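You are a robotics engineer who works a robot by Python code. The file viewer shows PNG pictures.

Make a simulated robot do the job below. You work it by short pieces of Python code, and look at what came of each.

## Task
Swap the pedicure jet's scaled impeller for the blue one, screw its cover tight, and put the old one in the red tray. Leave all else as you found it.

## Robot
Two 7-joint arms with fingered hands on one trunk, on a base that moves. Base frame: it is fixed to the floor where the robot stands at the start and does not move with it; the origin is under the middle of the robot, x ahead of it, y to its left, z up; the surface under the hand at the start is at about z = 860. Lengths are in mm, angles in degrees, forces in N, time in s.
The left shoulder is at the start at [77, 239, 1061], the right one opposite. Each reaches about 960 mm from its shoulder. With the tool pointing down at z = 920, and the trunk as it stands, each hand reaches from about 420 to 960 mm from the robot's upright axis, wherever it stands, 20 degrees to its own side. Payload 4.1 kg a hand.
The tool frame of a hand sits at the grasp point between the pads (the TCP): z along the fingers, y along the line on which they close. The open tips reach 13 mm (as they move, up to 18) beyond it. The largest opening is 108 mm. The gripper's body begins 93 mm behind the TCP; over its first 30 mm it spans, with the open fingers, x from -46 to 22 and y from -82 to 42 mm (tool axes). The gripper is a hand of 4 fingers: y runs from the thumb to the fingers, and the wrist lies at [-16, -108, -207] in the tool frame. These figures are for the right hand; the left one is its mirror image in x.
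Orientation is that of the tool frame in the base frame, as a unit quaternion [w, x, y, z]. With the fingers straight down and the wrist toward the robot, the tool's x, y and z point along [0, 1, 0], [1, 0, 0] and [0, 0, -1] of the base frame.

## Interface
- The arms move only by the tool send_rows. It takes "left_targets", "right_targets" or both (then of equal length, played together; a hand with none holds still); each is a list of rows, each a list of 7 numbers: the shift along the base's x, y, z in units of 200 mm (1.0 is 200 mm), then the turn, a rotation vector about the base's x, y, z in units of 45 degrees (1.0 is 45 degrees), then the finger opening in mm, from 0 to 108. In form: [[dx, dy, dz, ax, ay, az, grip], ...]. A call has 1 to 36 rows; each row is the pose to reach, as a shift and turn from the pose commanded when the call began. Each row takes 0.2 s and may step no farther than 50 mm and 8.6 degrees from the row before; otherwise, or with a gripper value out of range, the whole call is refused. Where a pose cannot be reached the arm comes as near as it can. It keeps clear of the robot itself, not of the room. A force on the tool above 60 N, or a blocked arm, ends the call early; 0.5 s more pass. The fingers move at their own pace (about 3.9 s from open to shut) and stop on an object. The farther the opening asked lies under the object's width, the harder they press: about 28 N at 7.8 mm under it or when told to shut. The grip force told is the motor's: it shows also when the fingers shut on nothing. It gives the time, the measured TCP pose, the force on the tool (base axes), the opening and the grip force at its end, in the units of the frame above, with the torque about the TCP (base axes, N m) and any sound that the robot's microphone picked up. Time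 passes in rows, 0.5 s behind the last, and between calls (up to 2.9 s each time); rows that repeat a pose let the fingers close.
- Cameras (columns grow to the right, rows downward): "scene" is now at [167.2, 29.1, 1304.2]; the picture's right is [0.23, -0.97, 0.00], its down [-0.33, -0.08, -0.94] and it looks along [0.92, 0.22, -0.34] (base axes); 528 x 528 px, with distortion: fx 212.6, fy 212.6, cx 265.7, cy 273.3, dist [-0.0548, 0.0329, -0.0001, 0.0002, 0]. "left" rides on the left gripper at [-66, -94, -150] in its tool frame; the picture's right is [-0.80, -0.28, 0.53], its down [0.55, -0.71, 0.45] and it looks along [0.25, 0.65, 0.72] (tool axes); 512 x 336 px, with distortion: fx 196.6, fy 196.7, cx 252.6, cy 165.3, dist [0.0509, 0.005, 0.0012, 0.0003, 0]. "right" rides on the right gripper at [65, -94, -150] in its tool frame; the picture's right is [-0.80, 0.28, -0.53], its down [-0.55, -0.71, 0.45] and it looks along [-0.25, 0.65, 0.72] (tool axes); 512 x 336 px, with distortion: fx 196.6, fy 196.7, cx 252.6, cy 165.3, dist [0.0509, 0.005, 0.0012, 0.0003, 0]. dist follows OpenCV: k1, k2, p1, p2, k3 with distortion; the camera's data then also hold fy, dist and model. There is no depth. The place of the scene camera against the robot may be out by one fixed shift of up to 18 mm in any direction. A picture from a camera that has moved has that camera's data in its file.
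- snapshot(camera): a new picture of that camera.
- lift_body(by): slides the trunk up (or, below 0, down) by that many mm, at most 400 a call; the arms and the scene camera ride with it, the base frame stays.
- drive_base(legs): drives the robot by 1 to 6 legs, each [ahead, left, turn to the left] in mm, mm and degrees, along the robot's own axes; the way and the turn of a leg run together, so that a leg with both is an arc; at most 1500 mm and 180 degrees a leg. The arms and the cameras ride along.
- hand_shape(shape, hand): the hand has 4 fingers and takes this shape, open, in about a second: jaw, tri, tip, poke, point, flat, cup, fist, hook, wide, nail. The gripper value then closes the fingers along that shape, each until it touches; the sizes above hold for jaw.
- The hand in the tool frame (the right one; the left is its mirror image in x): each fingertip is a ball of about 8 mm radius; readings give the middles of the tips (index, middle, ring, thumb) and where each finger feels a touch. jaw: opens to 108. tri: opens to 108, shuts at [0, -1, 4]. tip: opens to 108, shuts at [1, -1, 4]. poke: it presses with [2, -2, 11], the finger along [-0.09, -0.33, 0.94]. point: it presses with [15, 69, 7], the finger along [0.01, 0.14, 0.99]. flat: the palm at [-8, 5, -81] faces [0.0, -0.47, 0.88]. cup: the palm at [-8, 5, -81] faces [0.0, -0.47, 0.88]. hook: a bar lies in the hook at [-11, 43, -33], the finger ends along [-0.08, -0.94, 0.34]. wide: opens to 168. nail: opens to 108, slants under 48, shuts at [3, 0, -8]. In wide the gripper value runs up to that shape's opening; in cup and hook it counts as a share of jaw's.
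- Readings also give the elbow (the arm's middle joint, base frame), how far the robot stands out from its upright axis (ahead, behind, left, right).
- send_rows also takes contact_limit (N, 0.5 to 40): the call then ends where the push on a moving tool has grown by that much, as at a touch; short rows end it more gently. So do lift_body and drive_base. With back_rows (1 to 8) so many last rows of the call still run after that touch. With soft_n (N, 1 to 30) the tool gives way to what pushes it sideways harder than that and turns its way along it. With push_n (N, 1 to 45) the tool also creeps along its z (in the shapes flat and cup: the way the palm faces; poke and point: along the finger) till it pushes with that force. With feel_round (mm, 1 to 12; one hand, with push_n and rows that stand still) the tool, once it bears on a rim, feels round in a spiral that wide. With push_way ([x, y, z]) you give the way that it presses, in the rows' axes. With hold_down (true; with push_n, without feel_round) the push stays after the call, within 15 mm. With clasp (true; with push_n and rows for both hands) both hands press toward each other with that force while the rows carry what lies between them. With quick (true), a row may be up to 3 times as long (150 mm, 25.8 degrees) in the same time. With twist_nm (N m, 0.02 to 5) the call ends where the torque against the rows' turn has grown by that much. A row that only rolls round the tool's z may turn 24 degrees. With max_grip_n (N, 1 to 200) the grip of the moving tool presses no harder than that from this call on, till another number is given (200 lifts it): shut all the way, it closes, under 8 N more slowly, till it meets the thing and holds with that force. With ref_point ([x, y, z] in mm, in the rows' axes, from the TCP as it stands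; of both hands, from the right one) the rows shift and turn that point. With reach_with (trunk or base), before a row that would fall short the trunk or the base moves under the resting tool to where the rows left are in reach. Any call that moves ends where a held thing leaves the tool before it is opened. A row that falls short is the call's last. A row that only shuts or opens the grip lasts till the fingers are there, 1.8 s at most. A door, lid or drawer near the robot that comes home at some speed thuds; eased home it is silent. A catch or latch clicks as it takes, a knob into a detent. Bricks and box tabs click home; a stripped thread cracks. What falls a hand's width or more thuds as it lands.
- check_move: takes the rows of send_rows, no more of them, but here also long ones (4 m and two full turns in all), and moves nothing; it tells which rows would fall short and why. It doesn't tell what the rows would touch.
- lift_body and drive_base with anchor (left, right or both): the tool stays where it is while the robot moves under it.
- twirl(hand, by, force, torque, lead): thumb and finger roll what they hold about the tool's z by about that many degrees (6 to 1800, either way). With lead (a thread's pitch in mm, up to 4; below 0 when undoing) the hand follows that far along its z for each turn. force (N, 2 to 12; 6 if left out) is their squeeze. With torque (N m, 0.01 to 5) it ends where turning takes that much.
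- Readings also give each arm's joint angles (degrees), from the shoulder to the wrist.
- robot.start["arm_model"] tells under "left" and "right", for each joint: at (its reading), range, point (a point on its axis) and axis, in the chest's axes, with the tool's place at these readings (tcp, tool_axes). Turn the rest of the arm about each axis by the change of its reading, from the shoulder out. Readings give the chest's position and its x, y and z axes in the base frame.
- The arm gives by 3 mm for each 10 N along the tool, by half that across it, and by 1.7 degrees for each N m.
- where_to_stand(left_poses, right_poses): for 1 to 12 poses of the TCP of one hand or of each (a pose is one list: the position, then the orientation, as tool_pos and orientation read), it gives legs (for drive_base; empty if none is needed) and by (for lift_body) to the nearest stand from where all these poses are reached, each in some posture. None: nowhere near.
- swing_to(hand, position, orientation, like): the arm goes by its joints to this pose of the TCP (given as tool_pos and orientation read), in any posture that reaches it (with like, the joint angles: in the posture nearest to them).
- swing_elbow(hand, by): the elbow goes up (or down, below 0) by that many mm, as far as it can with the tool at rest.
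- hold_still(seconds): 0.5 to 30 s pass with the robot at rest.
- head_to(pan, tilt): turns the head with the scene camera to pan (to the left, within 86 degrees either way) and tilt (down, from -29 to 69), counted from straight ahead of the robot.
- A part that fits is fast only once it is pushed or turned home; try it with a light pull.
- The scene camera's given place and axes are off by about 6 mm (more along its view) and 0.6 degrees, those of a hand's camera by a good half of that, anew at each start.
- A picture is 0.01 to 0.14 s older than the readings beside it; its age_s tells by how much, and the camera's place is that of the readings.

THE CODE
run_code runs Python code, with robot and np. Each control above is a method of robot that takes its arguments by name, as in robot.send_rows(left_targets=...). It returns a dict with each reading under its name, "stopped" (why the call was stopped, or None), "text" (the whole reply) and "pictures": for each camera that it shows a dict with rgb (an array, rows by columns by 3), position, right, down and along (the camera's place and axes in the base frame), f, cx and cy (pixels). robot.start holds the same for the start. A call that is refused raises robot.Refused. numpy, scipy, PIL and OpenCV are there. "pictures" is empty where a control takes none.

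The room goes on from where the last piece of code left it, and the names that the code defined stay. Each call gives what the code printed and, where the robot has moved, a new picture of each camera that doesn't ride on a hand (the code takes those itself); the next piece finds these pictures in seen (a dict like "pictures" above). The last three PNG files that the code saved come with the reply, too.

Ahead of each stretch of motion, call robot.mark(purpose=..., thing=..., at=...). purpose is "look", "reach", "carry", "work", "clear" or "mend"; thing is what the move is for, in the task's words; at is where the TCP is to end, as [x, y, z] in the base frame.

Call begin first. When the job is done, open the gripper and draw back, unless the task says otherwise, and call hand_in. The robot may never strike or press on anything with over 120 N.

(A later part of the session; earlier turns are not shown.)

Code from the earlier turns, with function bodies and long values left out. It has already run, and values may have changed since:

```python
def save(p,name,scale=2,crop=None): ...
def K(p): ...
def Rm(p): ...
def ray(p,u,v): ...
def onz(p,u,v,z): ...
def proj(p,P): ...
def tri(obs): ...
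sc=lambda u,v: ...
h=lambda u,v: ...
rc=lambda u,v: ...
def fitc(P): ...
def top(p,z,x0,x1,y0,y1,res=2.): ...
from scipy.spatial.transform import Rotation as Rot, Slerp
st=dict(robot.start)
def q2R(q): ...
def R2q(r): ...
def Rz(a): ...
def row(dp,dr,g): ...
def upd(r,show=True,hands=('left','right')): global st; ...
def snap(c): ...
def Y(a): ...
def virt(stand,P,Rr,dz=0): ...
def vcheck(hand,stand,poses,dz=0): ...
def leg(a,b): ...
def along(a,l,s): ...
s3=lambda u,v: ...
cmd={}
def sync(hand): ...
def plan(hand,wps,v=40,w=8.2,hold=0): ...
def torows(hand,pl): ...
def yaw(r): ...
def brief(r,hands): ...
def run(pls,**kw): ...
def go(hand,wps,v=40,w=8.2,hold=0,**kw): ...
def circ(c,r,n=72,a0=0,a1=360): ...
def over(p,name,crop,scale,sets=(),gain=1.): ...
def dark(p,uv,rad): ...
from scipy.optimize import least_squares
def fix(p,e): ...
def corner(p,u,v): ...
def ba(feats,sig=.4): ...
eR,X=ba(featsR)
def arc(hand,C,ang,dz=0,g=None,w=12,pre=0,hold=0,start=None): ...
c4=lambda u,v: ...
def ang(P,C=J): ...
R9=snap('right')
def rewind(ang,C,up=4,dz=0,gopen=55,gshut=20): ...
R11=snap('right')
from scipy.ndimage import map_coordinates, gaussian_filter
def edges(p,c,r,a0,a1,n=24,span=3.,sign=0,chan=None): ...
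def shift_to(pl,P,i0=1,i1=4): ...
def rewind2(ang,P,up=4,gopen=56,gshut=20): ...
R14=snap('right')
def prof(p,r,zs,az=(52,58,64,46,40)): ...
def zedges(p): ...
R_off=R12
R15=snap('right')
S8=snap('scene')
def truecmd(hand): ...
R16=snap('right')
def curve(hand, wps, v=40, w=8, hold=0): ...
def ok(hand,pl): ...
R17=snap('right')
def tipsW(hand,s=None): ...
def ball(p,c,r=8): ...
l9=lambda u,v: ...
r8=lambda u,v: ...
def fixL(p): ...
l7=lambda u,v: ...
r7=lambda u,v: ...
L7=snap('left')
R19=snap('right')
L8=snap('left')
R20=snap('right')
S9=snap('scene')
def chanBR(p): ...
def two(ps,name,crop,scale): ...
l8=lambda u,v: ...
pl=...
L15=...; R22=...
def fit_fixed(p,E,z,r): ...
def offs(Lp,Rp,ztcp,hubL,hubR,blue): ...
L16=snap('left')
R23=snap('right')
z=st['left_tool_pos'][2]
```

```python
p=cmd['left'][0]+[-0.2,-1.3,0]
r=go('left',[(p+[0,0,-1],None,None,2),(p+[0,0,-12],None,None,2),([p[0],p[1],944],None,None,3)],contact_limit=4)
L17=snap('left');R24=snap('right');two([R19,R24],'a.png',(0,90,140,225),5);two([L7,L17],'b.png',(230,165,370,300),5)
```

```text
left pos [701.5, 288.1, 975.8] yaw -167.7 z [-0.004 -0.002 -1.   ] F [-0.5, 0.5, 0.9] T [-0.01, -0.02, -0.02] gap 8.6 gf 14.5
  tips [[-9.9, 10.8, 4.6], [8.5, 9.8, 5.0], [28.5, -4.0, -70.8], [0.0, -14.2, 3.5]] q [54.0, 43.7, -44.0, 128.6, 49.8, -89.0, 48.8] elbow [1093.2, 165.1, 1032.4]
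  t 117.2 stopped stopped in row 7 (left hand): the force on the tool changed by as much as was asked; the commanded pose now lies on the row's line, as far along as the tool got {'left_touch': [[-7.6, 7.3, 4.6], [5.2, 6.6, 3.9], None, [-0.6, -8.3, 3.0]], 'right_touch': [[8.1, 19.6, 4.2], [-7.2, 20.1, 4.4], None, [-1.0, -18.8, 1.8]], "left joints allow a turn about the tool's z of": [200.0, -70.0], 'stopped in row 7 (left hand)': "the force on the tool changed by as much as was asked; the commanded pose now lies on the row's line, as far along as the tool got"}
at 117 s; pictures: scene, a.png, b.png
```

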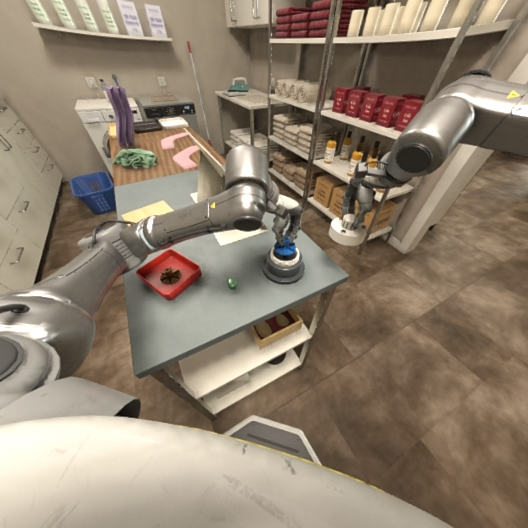

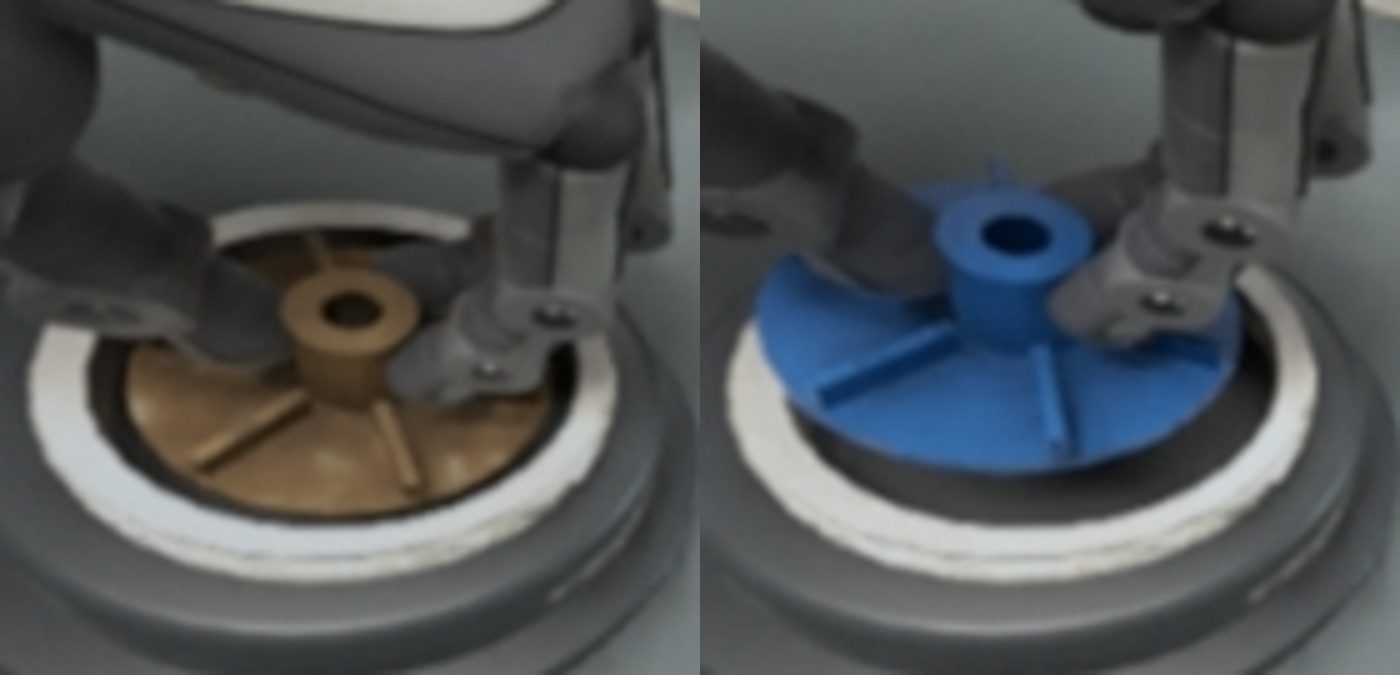

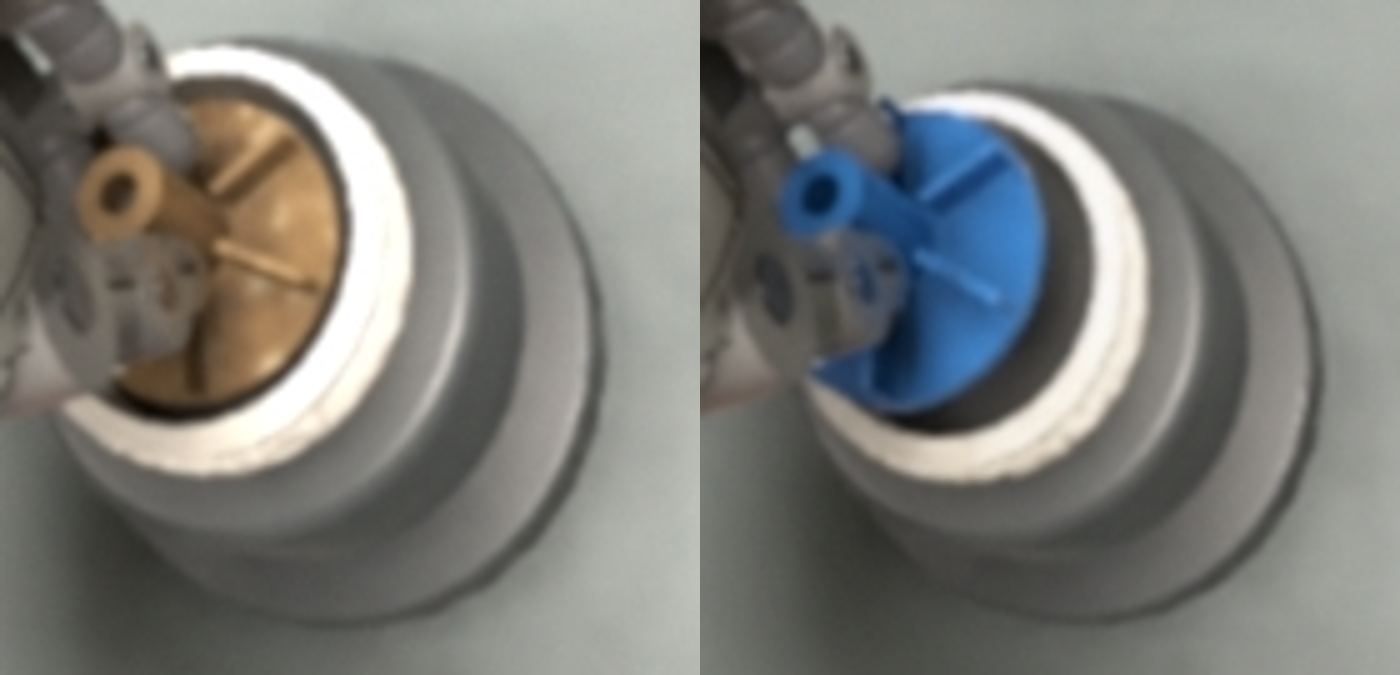

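```python
z=st['left_tool_pos'][2]
for dz in (0,-2):
    offs(L17,R24,z+dz,(253.3,204),proj(fix(R24,eR),[701,287.5,z+6])[0],True)
print(truecmd('left'))
```

```text
ring (array([700.788, 291.489]), 0.11448794288029163) (array([699.713, 289.153]), 0.1567515725998554) 
 hub (array([  1.8,   1.1, 981.7]), [0.7, 0.7]) 
 disc L [2.747 0.696] 0.3347670398759295 R [2.754 0.323] 0.12043985037343496
ring (array([700.788, 291.489]), 0.11448794288029163) (array([699.713, 289.153]), 0.1567515725998554) 
 hub (array([  1.8,   1.1, 981.7]), [0.7, 0.7]) 
 disc L [1.987 0.161] 0.24420320863202072 R [ 3.051 -0.397] 0.1522889223056758
[700.83  290.22  975.316]
at 117 s; pictures: scene
```

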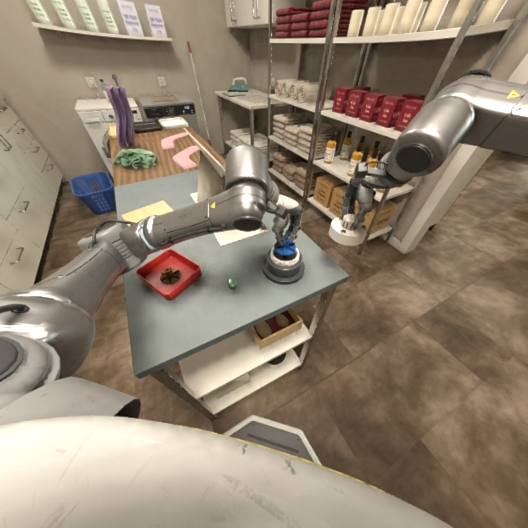

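```python
r=go('left',[(cmd['left'][0]+[-2.3,-0.4,0.3],None,None)],v=1.5,hold=1)
L17=snap('left');R24=snap('right');z=st['left_tool_pos'][2]
offs(L17,R24,z-1,(253.3,204),proj(fix(R24,eR),[700,288.5,z+6])[0],True)
```

```text
left pos [700.3, 288.8, 974.6] yaw -167.5 z [-0.004 -0.002 -1.   ] F [-0.5, 0.0, 0.5] T [0.03, 0.02, 0.0] gap 8.8 gf 14.3
  tips [[-9.9, 10.8, 4.6], [8.8, 9.8, 4.0], [28.5, -4.0, -70.8], [0.0, -14.2, 3.5]] q [54.2, 43.5, -44.1, 128.2, 49.7, -88.9, 48.7] elbow [1090.3, 166.0, 1031.3]
  t 118.3 stopped None {'left_touch': [[-6.9, 7.0, 4.6], [5.4, 6.0, 4.4], None, [-0.2, -8.1, 3.0]], 'right_touch': [[8.1, 20.2, 4.3], [-7.0, 19.4, 3.9], None, [-1.6, -18.2, 2.0]], "left joints allow a turn about the tool's z of": [200.0, -70.0]}
ring (array([701.469, 290.907]), 0.057535805858677236) (array([699.564, 289.171]), 0.17764110162768887) 
 hub (array([ -0.3,   0.6, 980.6]), [0.6, 0.6]) 
 disc L [ 0.134 -0.258] 0.32074234770185406 R [ 1.113 -0.488] 0.12212784641896768
at 118 s; pictures: scene
```

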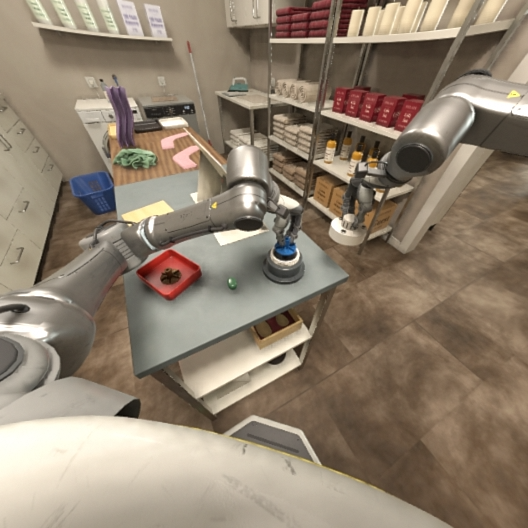

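```python
p=cmd['left'][0]+[-0.4,-0.2,0]
r=go('left',[(p+[0,0,-6],None,None,1.5),([p[0],p[1],943],None,None,3)],contact_limit=5)
L17=snap('left');R24=snap('right');two([R19,R24],'a.png',(0,90,140,225),5);two([L7,L17],'b.png',(230,165,370,300),5)
```

```text
left pos [699.4, 288.6, 948.8] yaw -167.5 z [-0.004 -0.002 -1.   ] F [-0.5, -1.8, 2.9] T [-0.04, 0.03, 0.01] gap 6.7 gf 14.0
  tips [[-11.4, 10.3, 4.1], [8.8, 9.8, 4.0], [28.5, -4.0, -70.8], [0.0, -14.2, 3.5]] q [51.6, 43.0, -45.9, 127.6, 46.3, -86.8, 47.9] elbow [1097.3, 173.1, 1016.7]
  t 121.9 stopped stopped in row 15 (left hand): the force on the tool changed by as much as was asked; the commanded pose now lies on the row's line, as far along as the tool got {'left_touch': [[-7.1, 5.9, 4.3], [5.1, 6.1, 5.8], None, [-0.4, -8.7, 3.3]], 'right_touch': [[8.4, 19.7, 3.9], [-6.6, 19.9, 4.1], None, [-0.9, -20.0, 1.5]], "left joints allow a turn about the tool's z of": [200.0, -100.0], 'stopped in row 15 (left hand)': "the force on the tool changed by as much as was asked; the commanded pose now lies on the row's line, as far along as the tool got"}
at 122 s; pictures: scene, a.png, b.png
```

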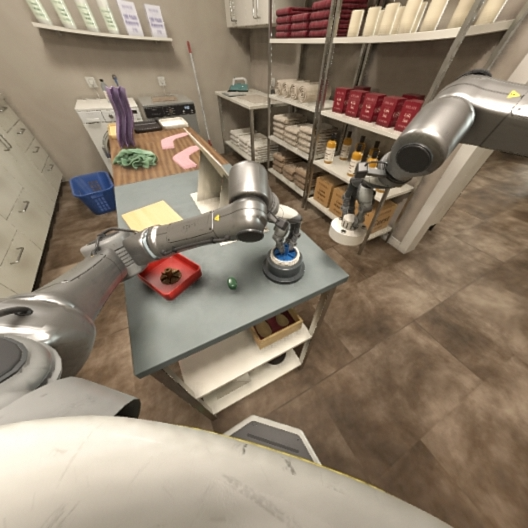

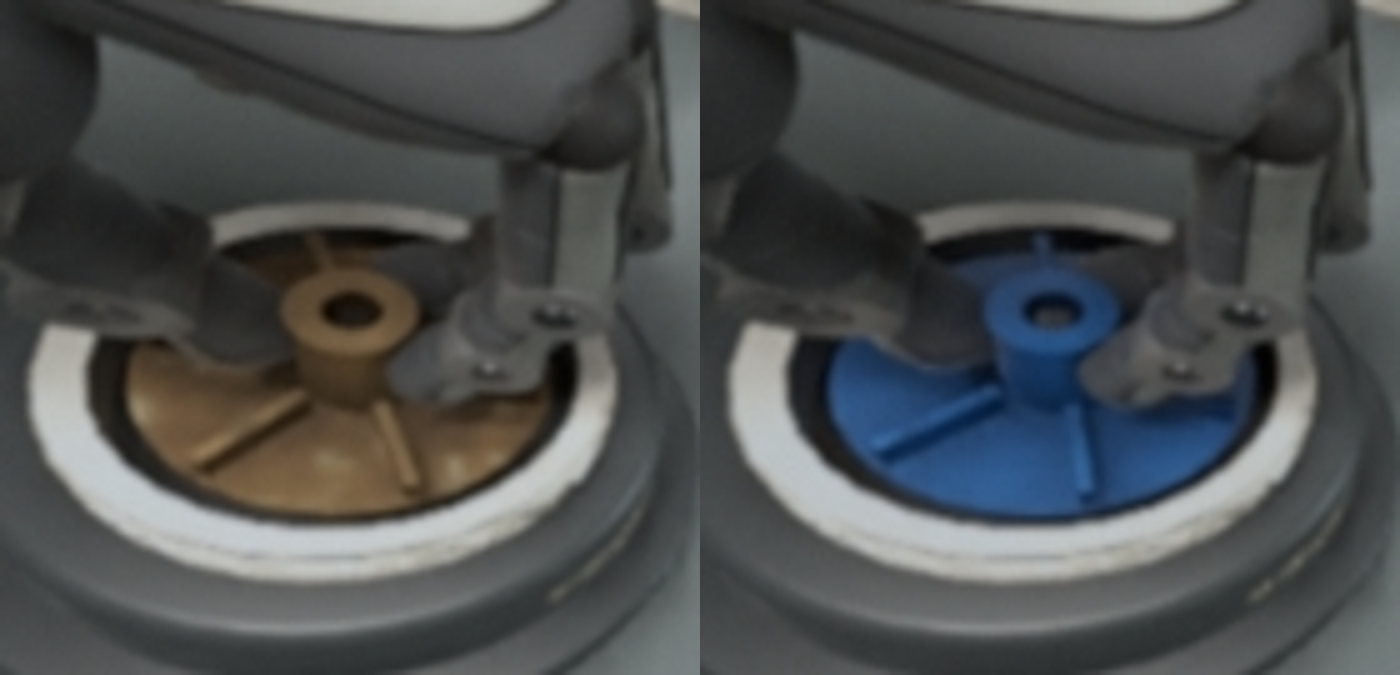

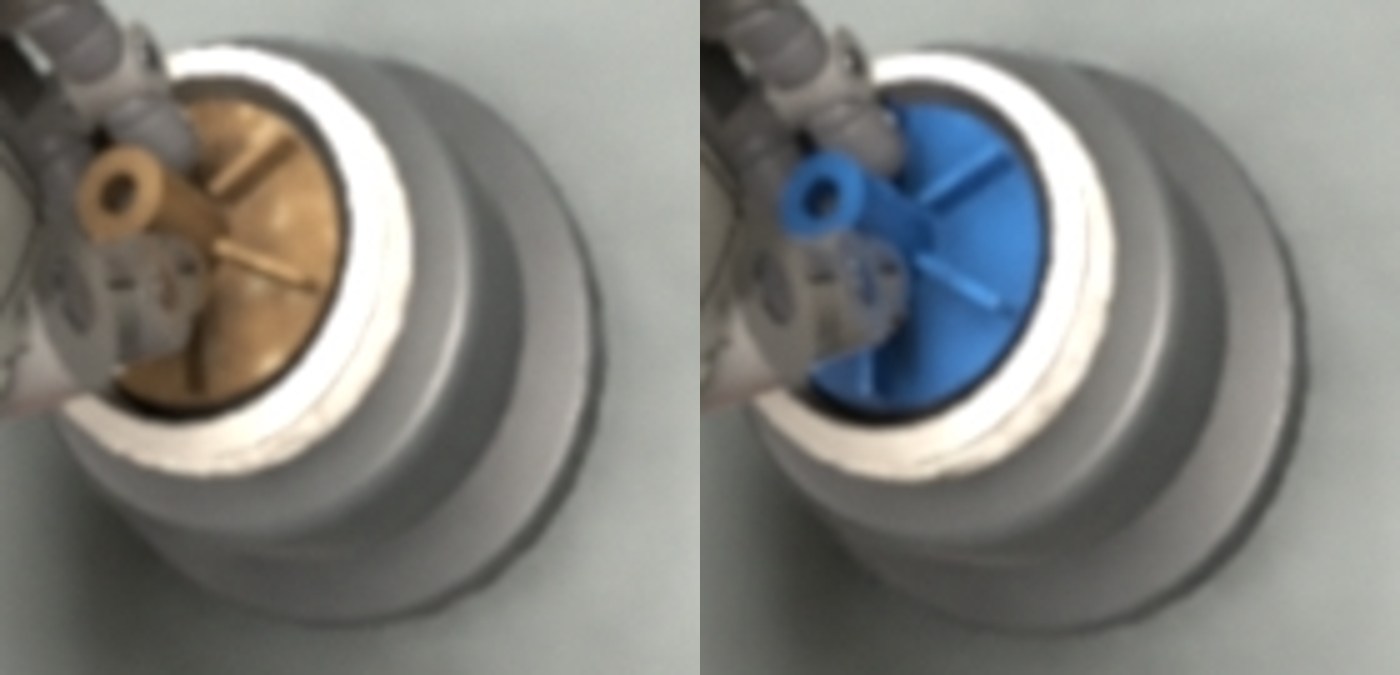

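```python
p=cmd['left'][0]
pl0=plan('left',[(None,None,34),(p+[0,0,10],None,36),(p+[0,0,35],None,40)],v=30)
c0=cmd['left'];cmd['left']=list(pl0[-1])
pl=pl0+curve('left',[([760,262,1005],Y(-170),44),([975,185,990],Y(-172),50)],v=35);cmd['left']=c0
if ok('left',pl):
    robot.mark(purpose='clear',thing='the blue impeller on its shaft',at=[975,185,990])
    r=run({'left':pl})
R25=snap('right');L18=snap('left');S12=snap('scene')
two([R17,R25],'a.png',(0,100,140,225),5);save(L18,'b.png',2);two([S8,S12],'c.png',(260,225,310,285),12)
```

```text
left pos [974.6, 185.0, 991.2] yaw -172.3 z [-0.     0.003 -1.   ] F [-0.1, 0.0, -0.6] T [0.04, 0.03, 0.03] gap 48.9 gf 0.0
  tips [[-9.3, 32.0, 4.2], [9.2, 31.9, 3.8], [27.6, -7.3, -59.5], [2.6, -33.0, 3.8]] q [3.0, 82.9, 7.0, 142.6, 81.6, -66.4, 19.6] elbow [1421.2, 222.8, 1119.3]
  t 126.5 stopped None {'right_touch': [[7.4, 19.8, 4.1], [-6.5, 20.1, 4.2], None, [-1.1, -18.6, 2.2]], "left joints allow a turn about the tool's z of": [210.0, 0.0]}
at 127 s; pictures: scene, a.png, b.png, c.png
```

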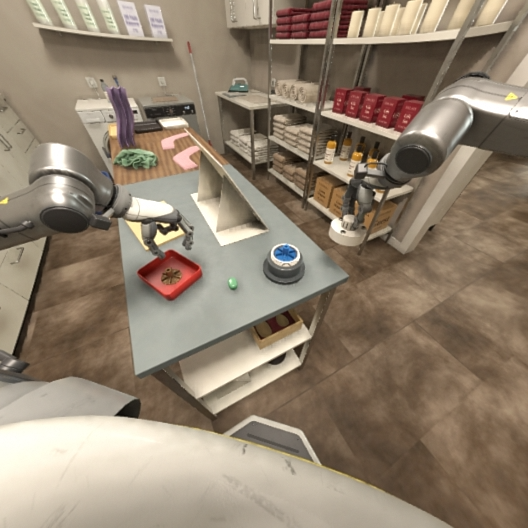

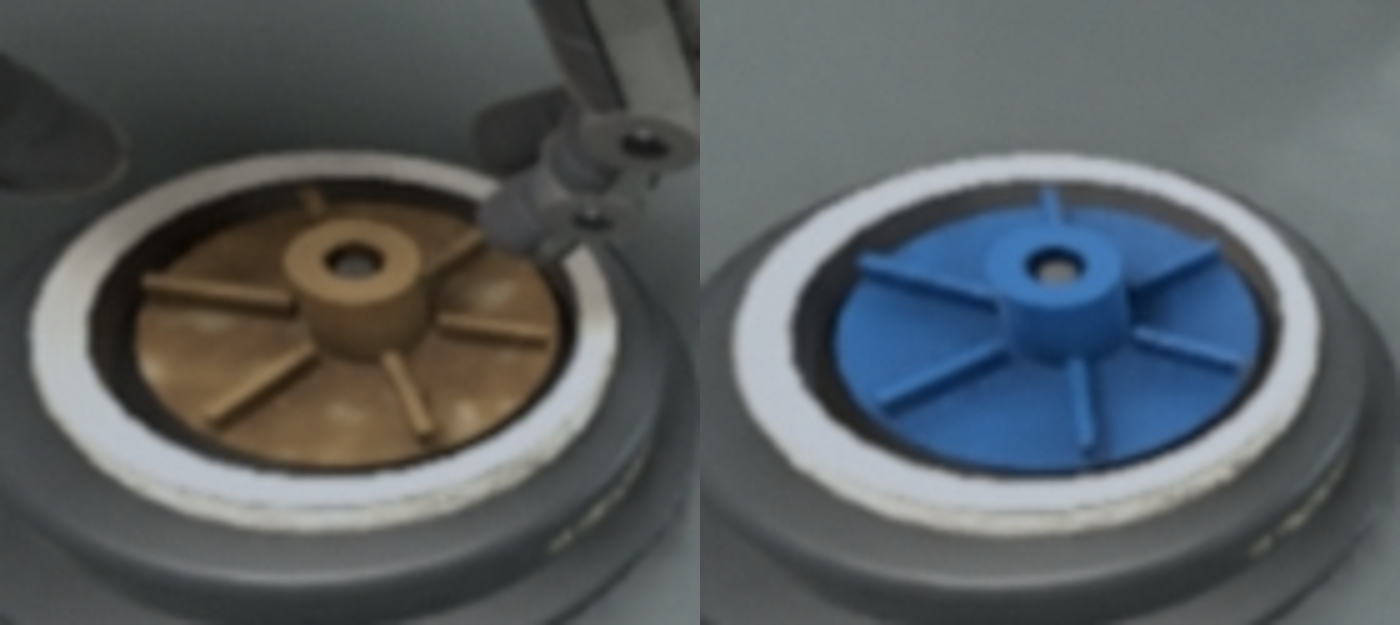

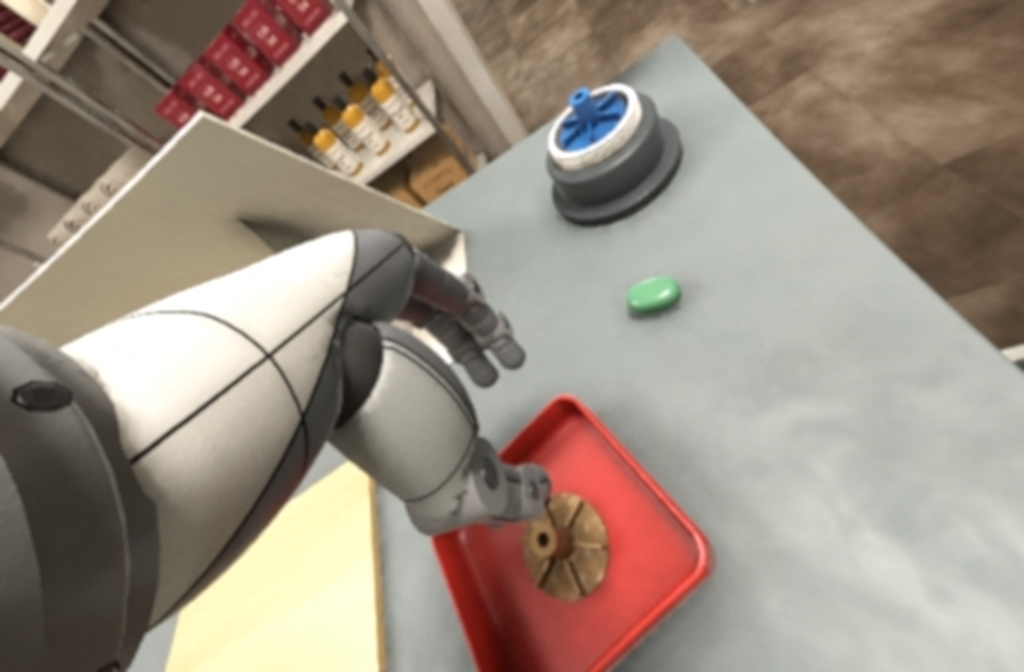

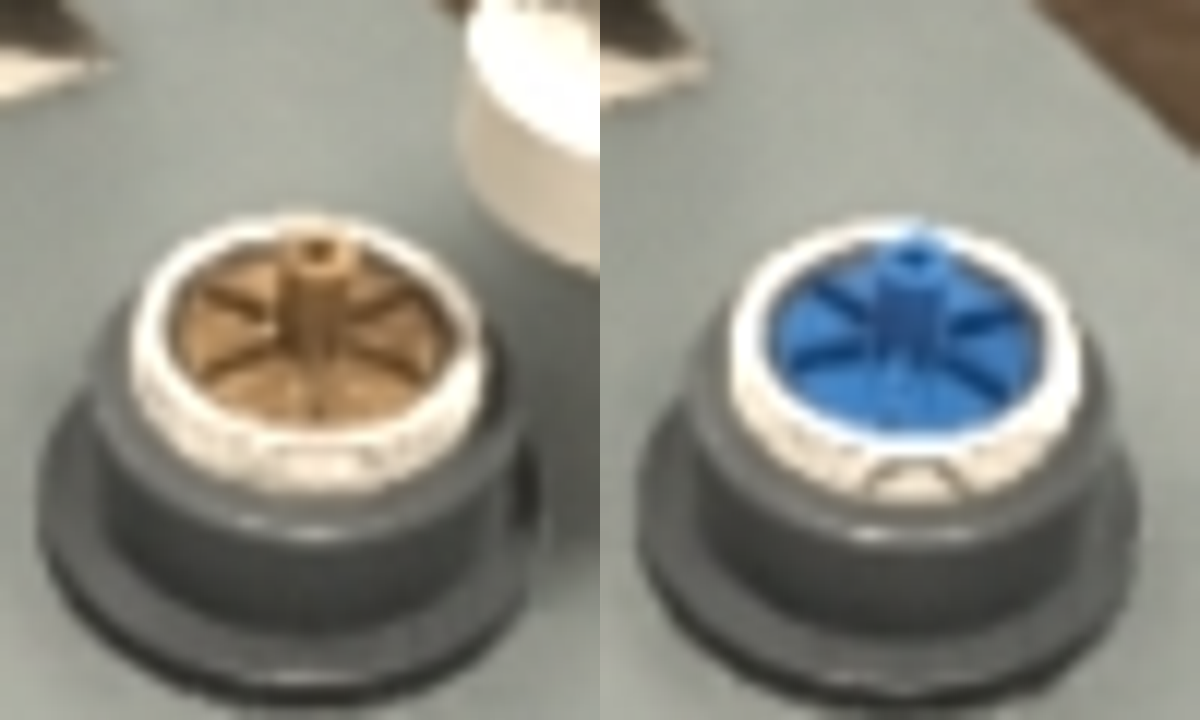

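```python
def pc(x,r,hh,a0,a1,n):
    return Rot.from_rotvec([x[3],x[4],0],degrees=True).apply(circ([0,0,hh],r,n,a0,a1))+x[:3]
def edges3(p,x,r,hh,a0,a1,sign,span,n=20):
    g=p['rgb'].astype(float).mean(2)
    A=proj(p,pc(x,r,hh,a0,a1,n));Bq=proj(p,pc(x,r,hh,a0+1,a1+1,n));O=proj(p,pc(x,r+1,hh,a0,a1,n));out=[]
    for a,b,o in zip(A,Bq,O):
        t=(b-a)/np.linalg.norm(b-a);nn=np.array([t[1],-t[0]]);nn*=np.sign(nn@(o-a))
        s=np.arange(-span,span+.01,.1);v=np.mean([map_coordinates(g,[a[1]+s*nn[1]+k*t[1],a[0]+s*nn[0]+k*t[0]],order=3) for k in(-1,0,1)],0)
        d=np.gradient(gaussian_filter(v,4));d=np.abs(d) if sign==0 else d*sign
        out.append(a+nn*s[np.argmax(d)])
    return np.array(out)
def dist2(p,x,r,hh,E,a0,a1):
    C=proj(p,pc(x,r,hh,a0-30,a1+30,200));o=[]
    for e in E:
        i=min(np.argmin(np.linalg.norm(C-e,axis=1)),198);t=C[i+1]-C[i];t/=np.linalg.norm(t);d=e-C[i];o.append(t[0]*d[1]-t[1]*d[0])
    return o
def fitcover(specs,x0,m0,freem=False,spans=(4,2.5)):
    # m: r_top, r_bot, h_bot, r_knob, h_knob
    x=np.array(x0,float);m=np.array(m0,float)
    rh=lambda m,k:{'top':(m[0],0),'bot':(m[1],m[2]),'knob':(m[3],m[4])}[k]
    for sp in spans:
        Es=[edges3(p,x,*rh(m,k),a0,a1,sg,sp) for p,k,a0,a1,sg in specs]
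        def res(x,m): return np.concatenate([dist2(p,x,*rh(m,k),E,a0,a1) for (p,k,a0,a1,sg),E in zip(specs,Es)])
        if freem:
            s=least_squares(lambda y:res(np.r_[y[:3],0,0],np.r_[m[0],y[3:]]),np.r_[x[:3],m[1:]],loss='cauchy',f_scale=.3);x=np.r_[s.x[:3],0,0];m=np.r_[m[0],s.x[3:]]
        else:
            s=least_squares(lambda y:res(y,m),x,loss='cauchy',f_scale=.3);x=s.x
    print('pose',x,'model',m,'med',np.median(abs(s.fun)).round(2));return x,m,Es
def specR(p,ya):
    o=ya+81
    return [(p,'top',-100+o,-30+o,-1),(p,'top',0+o,90+o,-1),(p,'bot',10+o,100+o,-1),(p,'knob',-150+o,-80+o,-1),(p,'knob',-20+o,50+o,-1)]
q9=fix(R9,eR)
x9,M,Es=fitcover(specR(q9,-81),[701,287.4,947,0,0],[47,47,-27,20.5,22.5],True)
def showc(p,x,name,crop,s): over(p,name,crop,s,[pc(x,M[0],0,0,360,72),pc(x,M[1],M[2],0,360,72),pc(x,M[3],M[4],0,360,36)])
showc(q9,x9,'a.png',(170,160,290,285),7)
x11,_,_=fitcover(specR(fix(R11,eR),-81),[701,287.4,948,0,0],M)
x14,_,_=fitcover(specR(fix(R14,eR),-81),[701,287.4,952,0,0],M)
xo,_,_=fitcover(specR(fix(R_off,eR),-81),[702,286,958,0,0],M)
q=fix(R25,eR);pR=np.array(st['right_tool_pos'])
xh,_,_=fitcover(specR(q,-120),[*(pR+[-1,0,-17]),0,0],M);print(pR,q2R(st['right_orientation']).apply([0,0,1]))
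showc(q,xh,'b.png',(170,160,290,285),7)
showc(fixL(L8),xh,'c.png',(230,0,370,140),6)
```

```text
pose [701.445 286.233 946.302   0.      0.   ] model [ 47.     46.903 -29.695  21.041  24.435] med 0.1
pose [701.331 287.146 948.998   0.035   0.065] model [ 47.     46.903 -29.695  21.041  24.435] med 0.13
pose [700.15  288.325 951.579   0.112  -0.06 ] model [ 47.     46.903 -29.695  21.041  24.435] med 0.12
pose [702.691 284.148 959.016   1.182   1.522] model [ 47.     46.903 -29.695  21.041  24.435] med 0.13
pose [ 553.536  366.646 1018.28     1.438   -1.991] model [ 47.     46.903 -29.695  21.041  24.435] med 0.12
[ 553.3  368.3 1038.5] [ 0.002  0.001 -1.   ]
at 127 s; pictures: a.png, b.png, c.png
```

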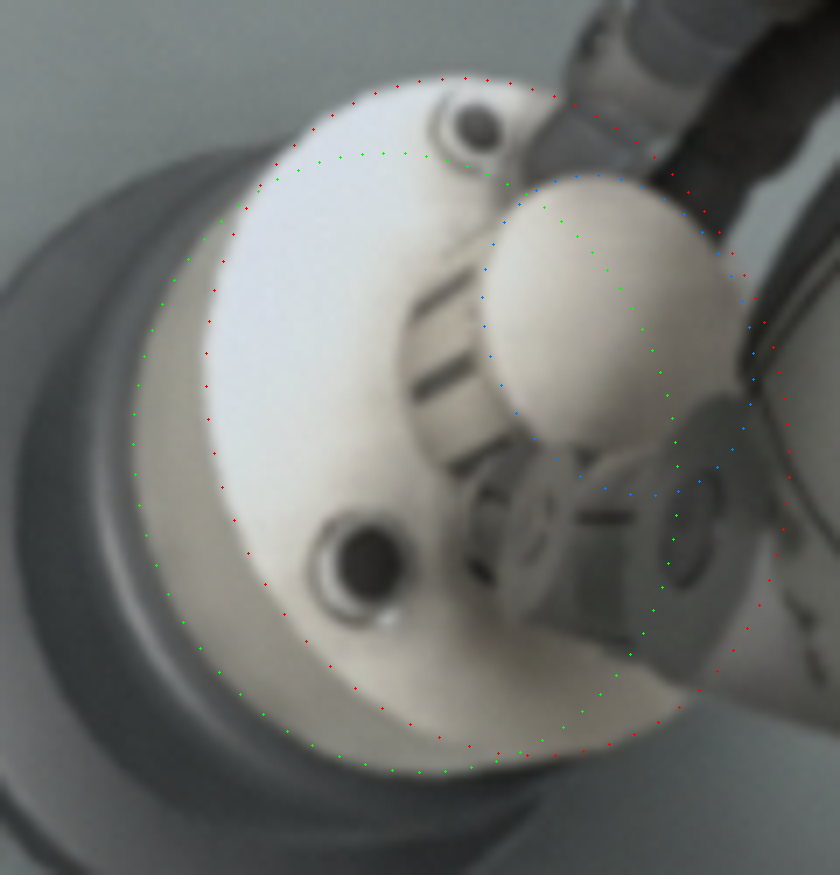

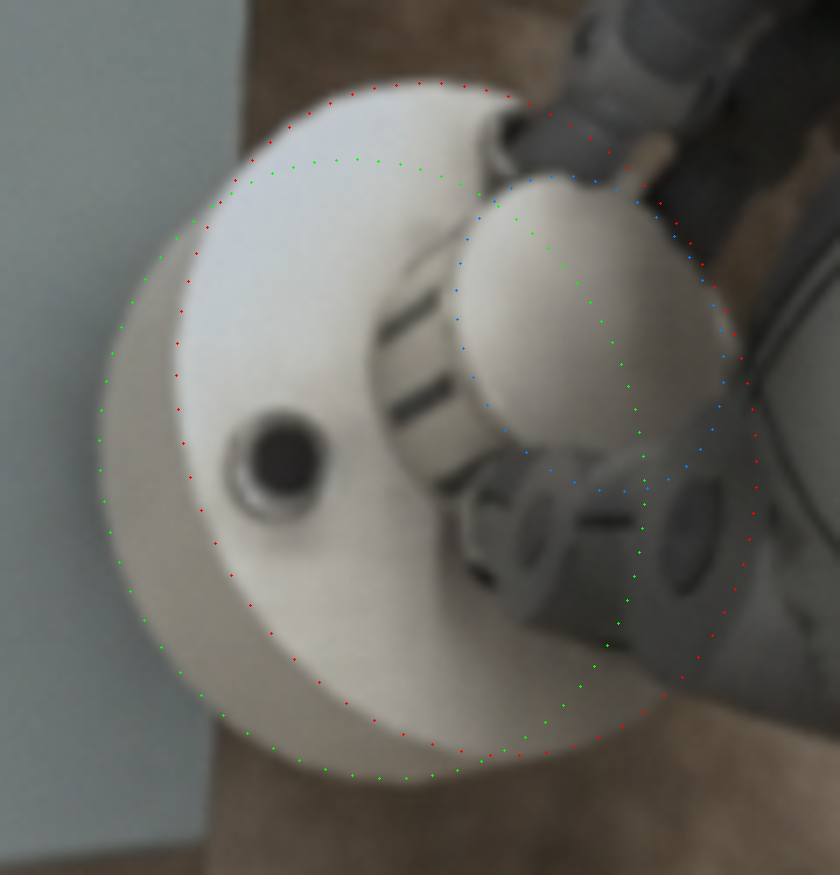

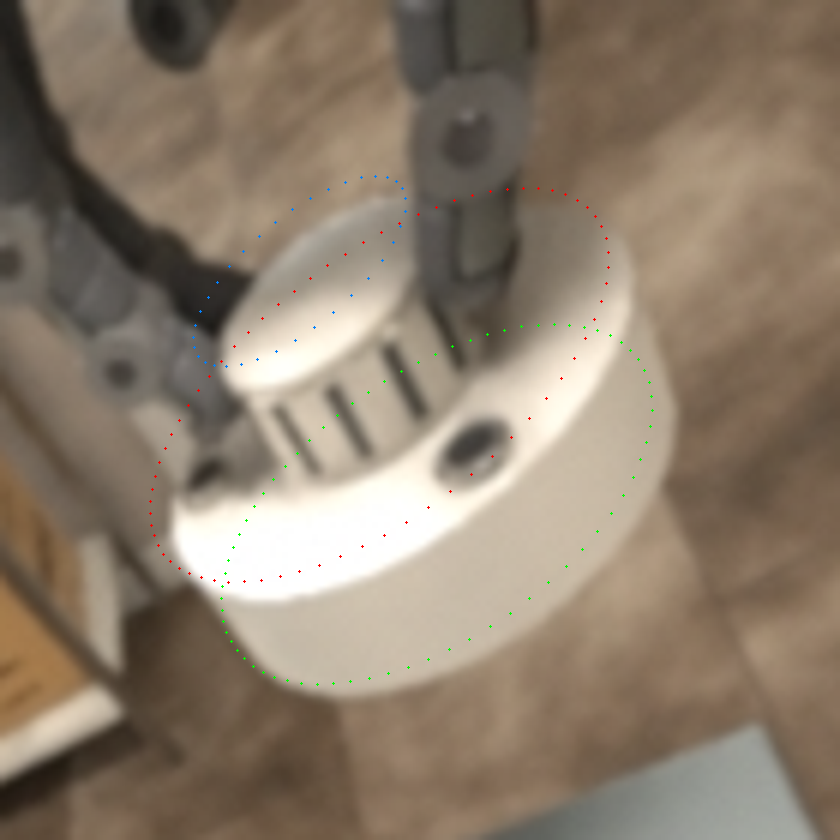

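```python
for Lp in (L8,L15,L16):
    a=fixL(Lp)
    sp=[(a,'top',-85,25,-1),(a,'top',70,120,-1),(a,'bot',-70,70,-1),(a,'knob',-70,20,-1),(a,'knob',170,260,-1)]
    xl,_,_=fitcover(sp,xh+[0,1.5,-5,0,0],M,spans=(4,2.5,2))
showc(a,xl,'a.png',(230,0,370,140),6)
for p,ya,P in [(R25,-120,xh[:3]),(R16,-120,xh[:3]+[2,0,1]),(R15,-81.5,[637.5,332,1019])]:
    q=fix(p,eR);o=ya+81
    sp=[(q,'top',-100+o,-30+o,-1),(q,'top',-10+o,45+o,-1),(q,'bot',0+o,105+o,-1),(q,'knob',-150+o,-100+o,-1),(q,'knob',-30+o,40+o,-1)]
    fitcover(sp,[*P,0,0],M,spans=(4,2.5,2))
```

```text
pose [ 554.273  369.081 1012.997    1.84    -0.725] model [ 47.     46.903 -29.695  21.041  24.435] med 0.2
pose [ 553.264  366.787 1012.441    1.608   -1.024] model [ 47.     46.903 -29.695  21.041  24.435] med 0.21
pose [ 553.112  367.529 1011.801    1.785   -1.17 ] model [ 47.     46.903 -29.695  21.041  24.435] med 0.25
pose [ 553.731  366.871 1018.81     1.449   -1.806] model [ 47.     46.903 -29.695  21.041  24.435] med 0.17
pose [ 554.052  365.878 1019.013    1.59    -1.254] model [ 47.     46.903 -29.695  21.041  24.435] med 0.18
pose [ 637.147  330.914 1017.229    2.073   -0.217] model [ 47.     46.903 -29.695  21.041  24.435] med 0.18
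at 127 s; pictures: a.png
```

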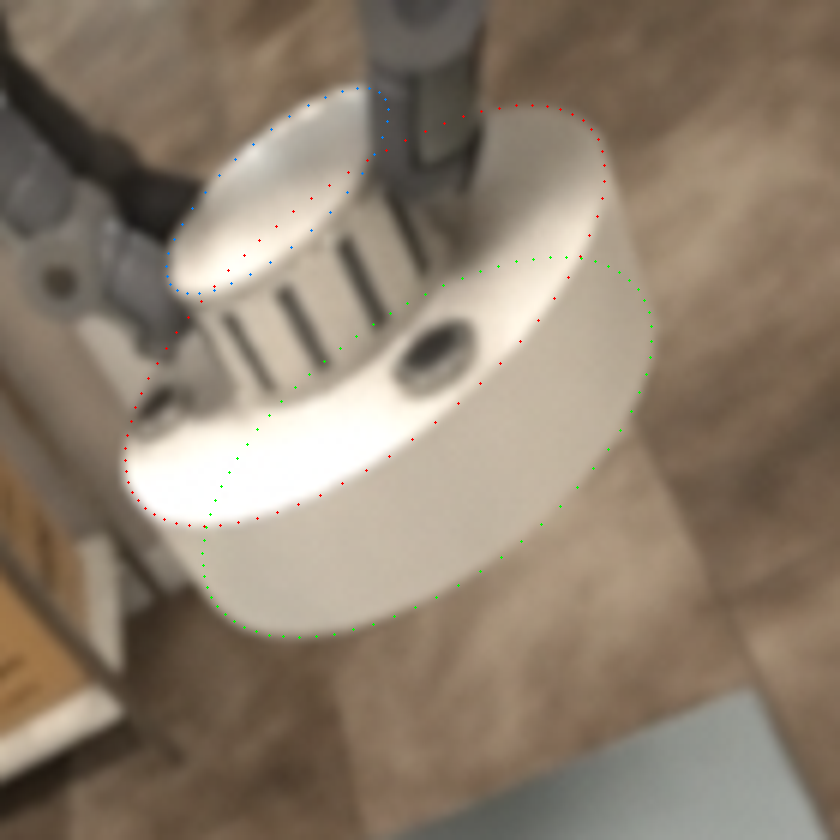

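```python
sync('right');pR,rR,_=cmd['right']
tilt=Rot.from_rotvec([1.55,-1.4,0],degrees=True)
c_tool=rR.inv().apply(np.array([553.7,366.8,1018.8])-pR)
Rt=Rz(-82-yaw(rR))*tilt.inv()*rR
JR=np.array([701.0,287.2])
def tcp_for(ztop,Rr=None): return np.array([*JR,ztop])-(Rr or Rt).apply(c_tool)
print(c_tool,tcp_for(1000))
pl=curve('right',[([660,305,1035],Rz(-12)*Rt,None),(tcp_for(1003),Rt,None)],v=25,w=6)
c0=cmd['right'];cmd['right']=list(pl[-1]);pl+=plan('right',[(tcp_for(978),None,None)],v=12,hold=1);cmd['right']=c0
if ok('right',pl+[(tcp_for(950),Rt,20)]):
    robot.mark(purpose='carry',thing="the jet's cover, back onto the jet",at=list(tcp_for(952.5)))
    r=run({'right':pl})
    R26=snap('right');L19=snap('left');S13=snap('scene')
    save(R26,'a.png',4,(110,110,330,336));save(L19,'b.png',8,(240,0,360,120));save(S13,'c.png',12,(255,215,315,285))
```

```text
[ 1.06   1.156 19.699] [ 699.826  288.861 1019.656]
right pos [701.3, 289.0, 999.2] yaw -81.8 z [ 0.    -0.034 -0.999] F [0.5, 0.5, -0.5] T [-0.01, 0.01, -0.03] gap 29.4 gf 27.9
  tips [[10.4, 23.9, 4.2], [-10.2, 24.2, 4.2], [-27.0, -5.6, -70.6], [-1.1, -24.5, 1.2]] q [84.7, 38.4, -67.3, 93.3, -100.9, 57.5, -160.4] elbow [504.9, 690.8, 1192.4]
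  t 129.2 stopped None {'right_touch': [[7.6, 20.5, 2.8], [-7.7, 20.3, 4.1], None, [-1.2, -19.5, 1.9]], "right joints allow a turn about the tool's z of": [360.0, 0.0]}
at 129 s; pictures: scene, a.png, b.png, c.png
```

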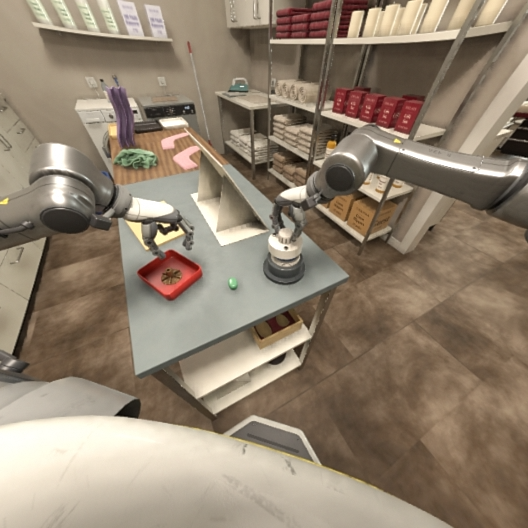

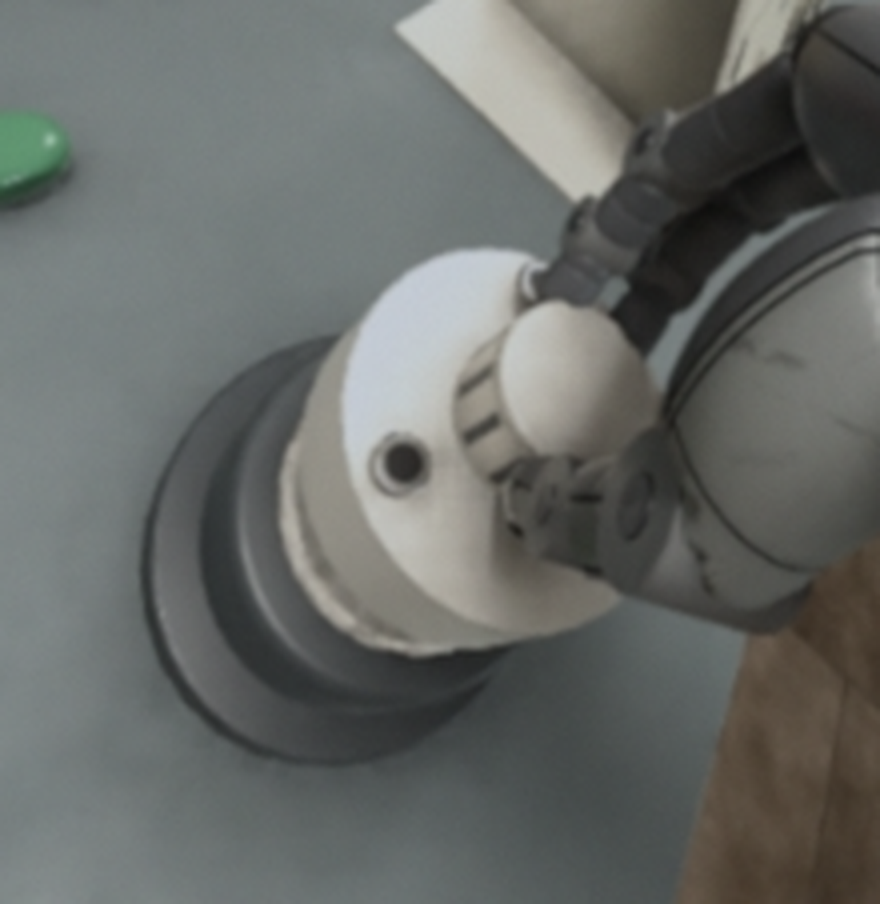

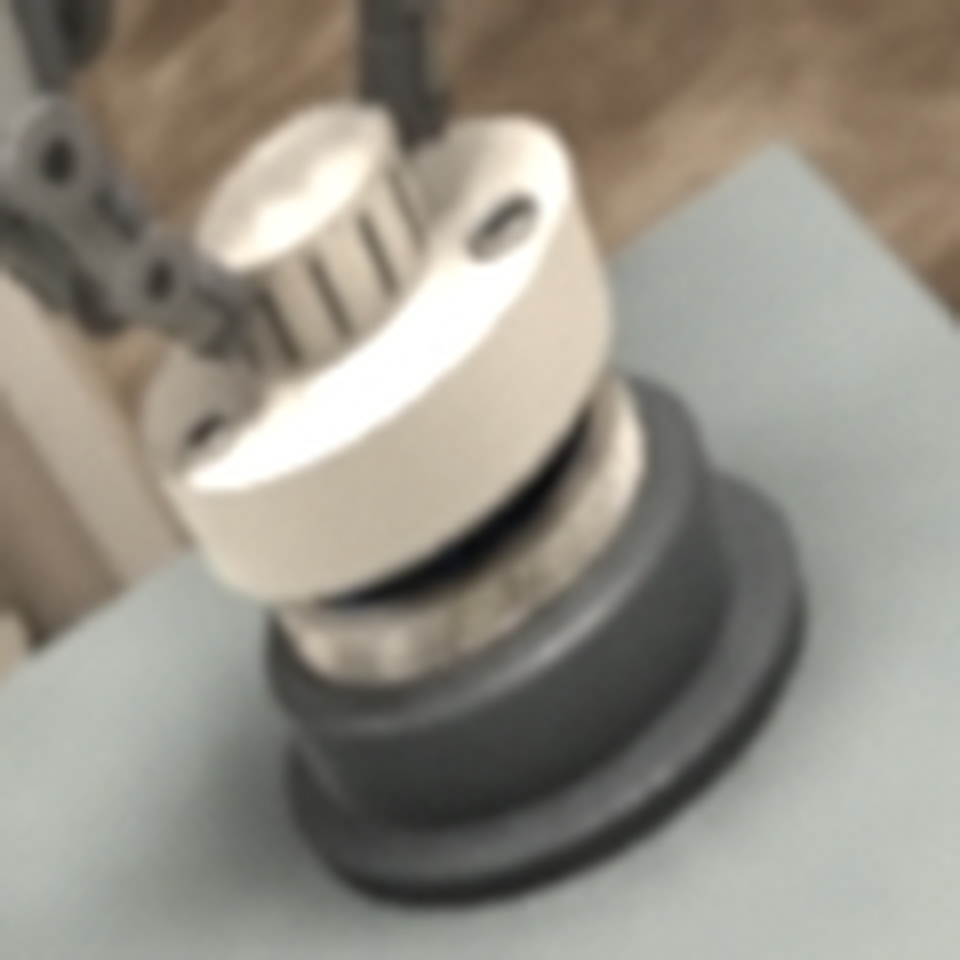

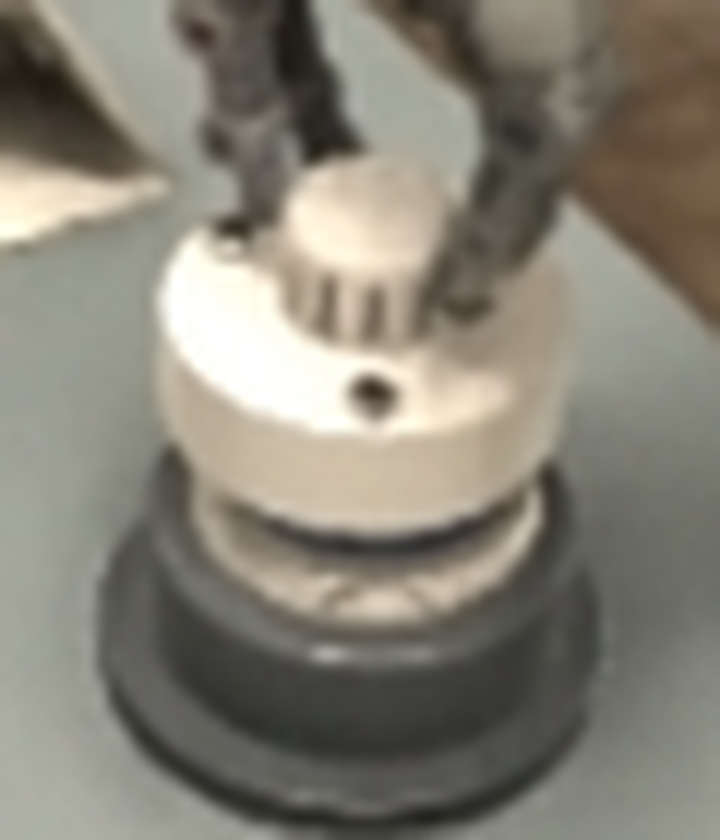

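```python
def rel(p,ztop,ya=-81):
    q=fix(p,eR);o=ya+81
    sp=[(q,'top',-100+o,-30+o,-1),(q,'top',-10+o,45+o,-1),(q,'bot',-5+o,105+o,-1),(q,'knob',-150+o,-100+o,-1),(q,'knob',-30+o,40+o,-1)]
    x,_,_=fitcover(sp,[701.5,287,ztop,0,0],M,spans=(3,2,2))
    Eb=edges(q,[700.5,286.5,862],67,-20+o,110+o,sign=1,span=4);c=fit_fixed(q,Eb,862,67.2)
    print('   base',c,'cover-base',x[:2]-c[0]);return x,c[0]
for p,z in [(R9,946),(R11,948),(R14,951.5),(R26,979.5)]: rel(p,z)
a=fixL(L19)
sp=[(a,'top',-60,60,-1),(a,'top',70,140,-1),(a,'bot',-80,70,-1),(a,'knob',170,260,-1)]
xl,_,_=fitcover(sp,[701,290,976,0,0],M,spans=(4,2.5,2))
E=edges(fixL(L18),[701,290,930],42,110,250,span=4,sign=-1);E2=edges(fixL(L18),[701,290,930],35,-50,50,span=3,sign=1)
for z in (926,928,930): print(z,fit_fixed(fixL(L18),E,z,42),fit_fixed(fixL(L18),E2,z,35))
showc(a,xl,'a.png',(240,0,360,120),8)
```

```text
pose [701.448 286.151 945.951  -0.089  -0.192] model [ 47.     46.903 -29.695  21.041  24.435] med 0.2
   base (array([700.865, 284.835]), 0.16952809822682724) cover-base [0.583 1.315]
pose [701.334 286.641 947.918   0.197  -0.35 ] model [ 47.     46.903 -29.695  21.041  24.435] med 0.21
   base (array([700.521, 285.714]), 0.12625451857060455) cover-base [0.813 0.927]
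pose [700.076 288.405 951.349  -0.368  -0.324] model [ 47.     46.903 -29.695  21.041  24.435] med 0.19
   base (array([699.647, 287.099]), 0.25494649901484223) cover-base [0.429 1.305]
pose [701.763 284.391 977.402   0.153  -0.353] model [ 47.     46.903 -29.695  21.041  24.435] med 0.2
   base (array([699.319, 286.409]), 0.1879155253446072) cover-base [ 2.444 -2.018]
pose [702.27  286.969 974.461  -0.55    1.413] model [ 47.     46.903 -29.695  21.041  24.435] med 0.15
926 (array([698.428, 287.914]), 0.42840746722265166) (array([699.344, 288.486]), 0.18336610288097432)
928 (array([702.227, 287.521]), 0.3752201859393338) (array([702.318, 288.266]), 0.17966030137024092)
930 (array([706.03 , 287.143]), 0.3581231730094565) (array([705.289, 288.04 ]), 0.186057865762443)
at 129 s; pictures: a.png
```

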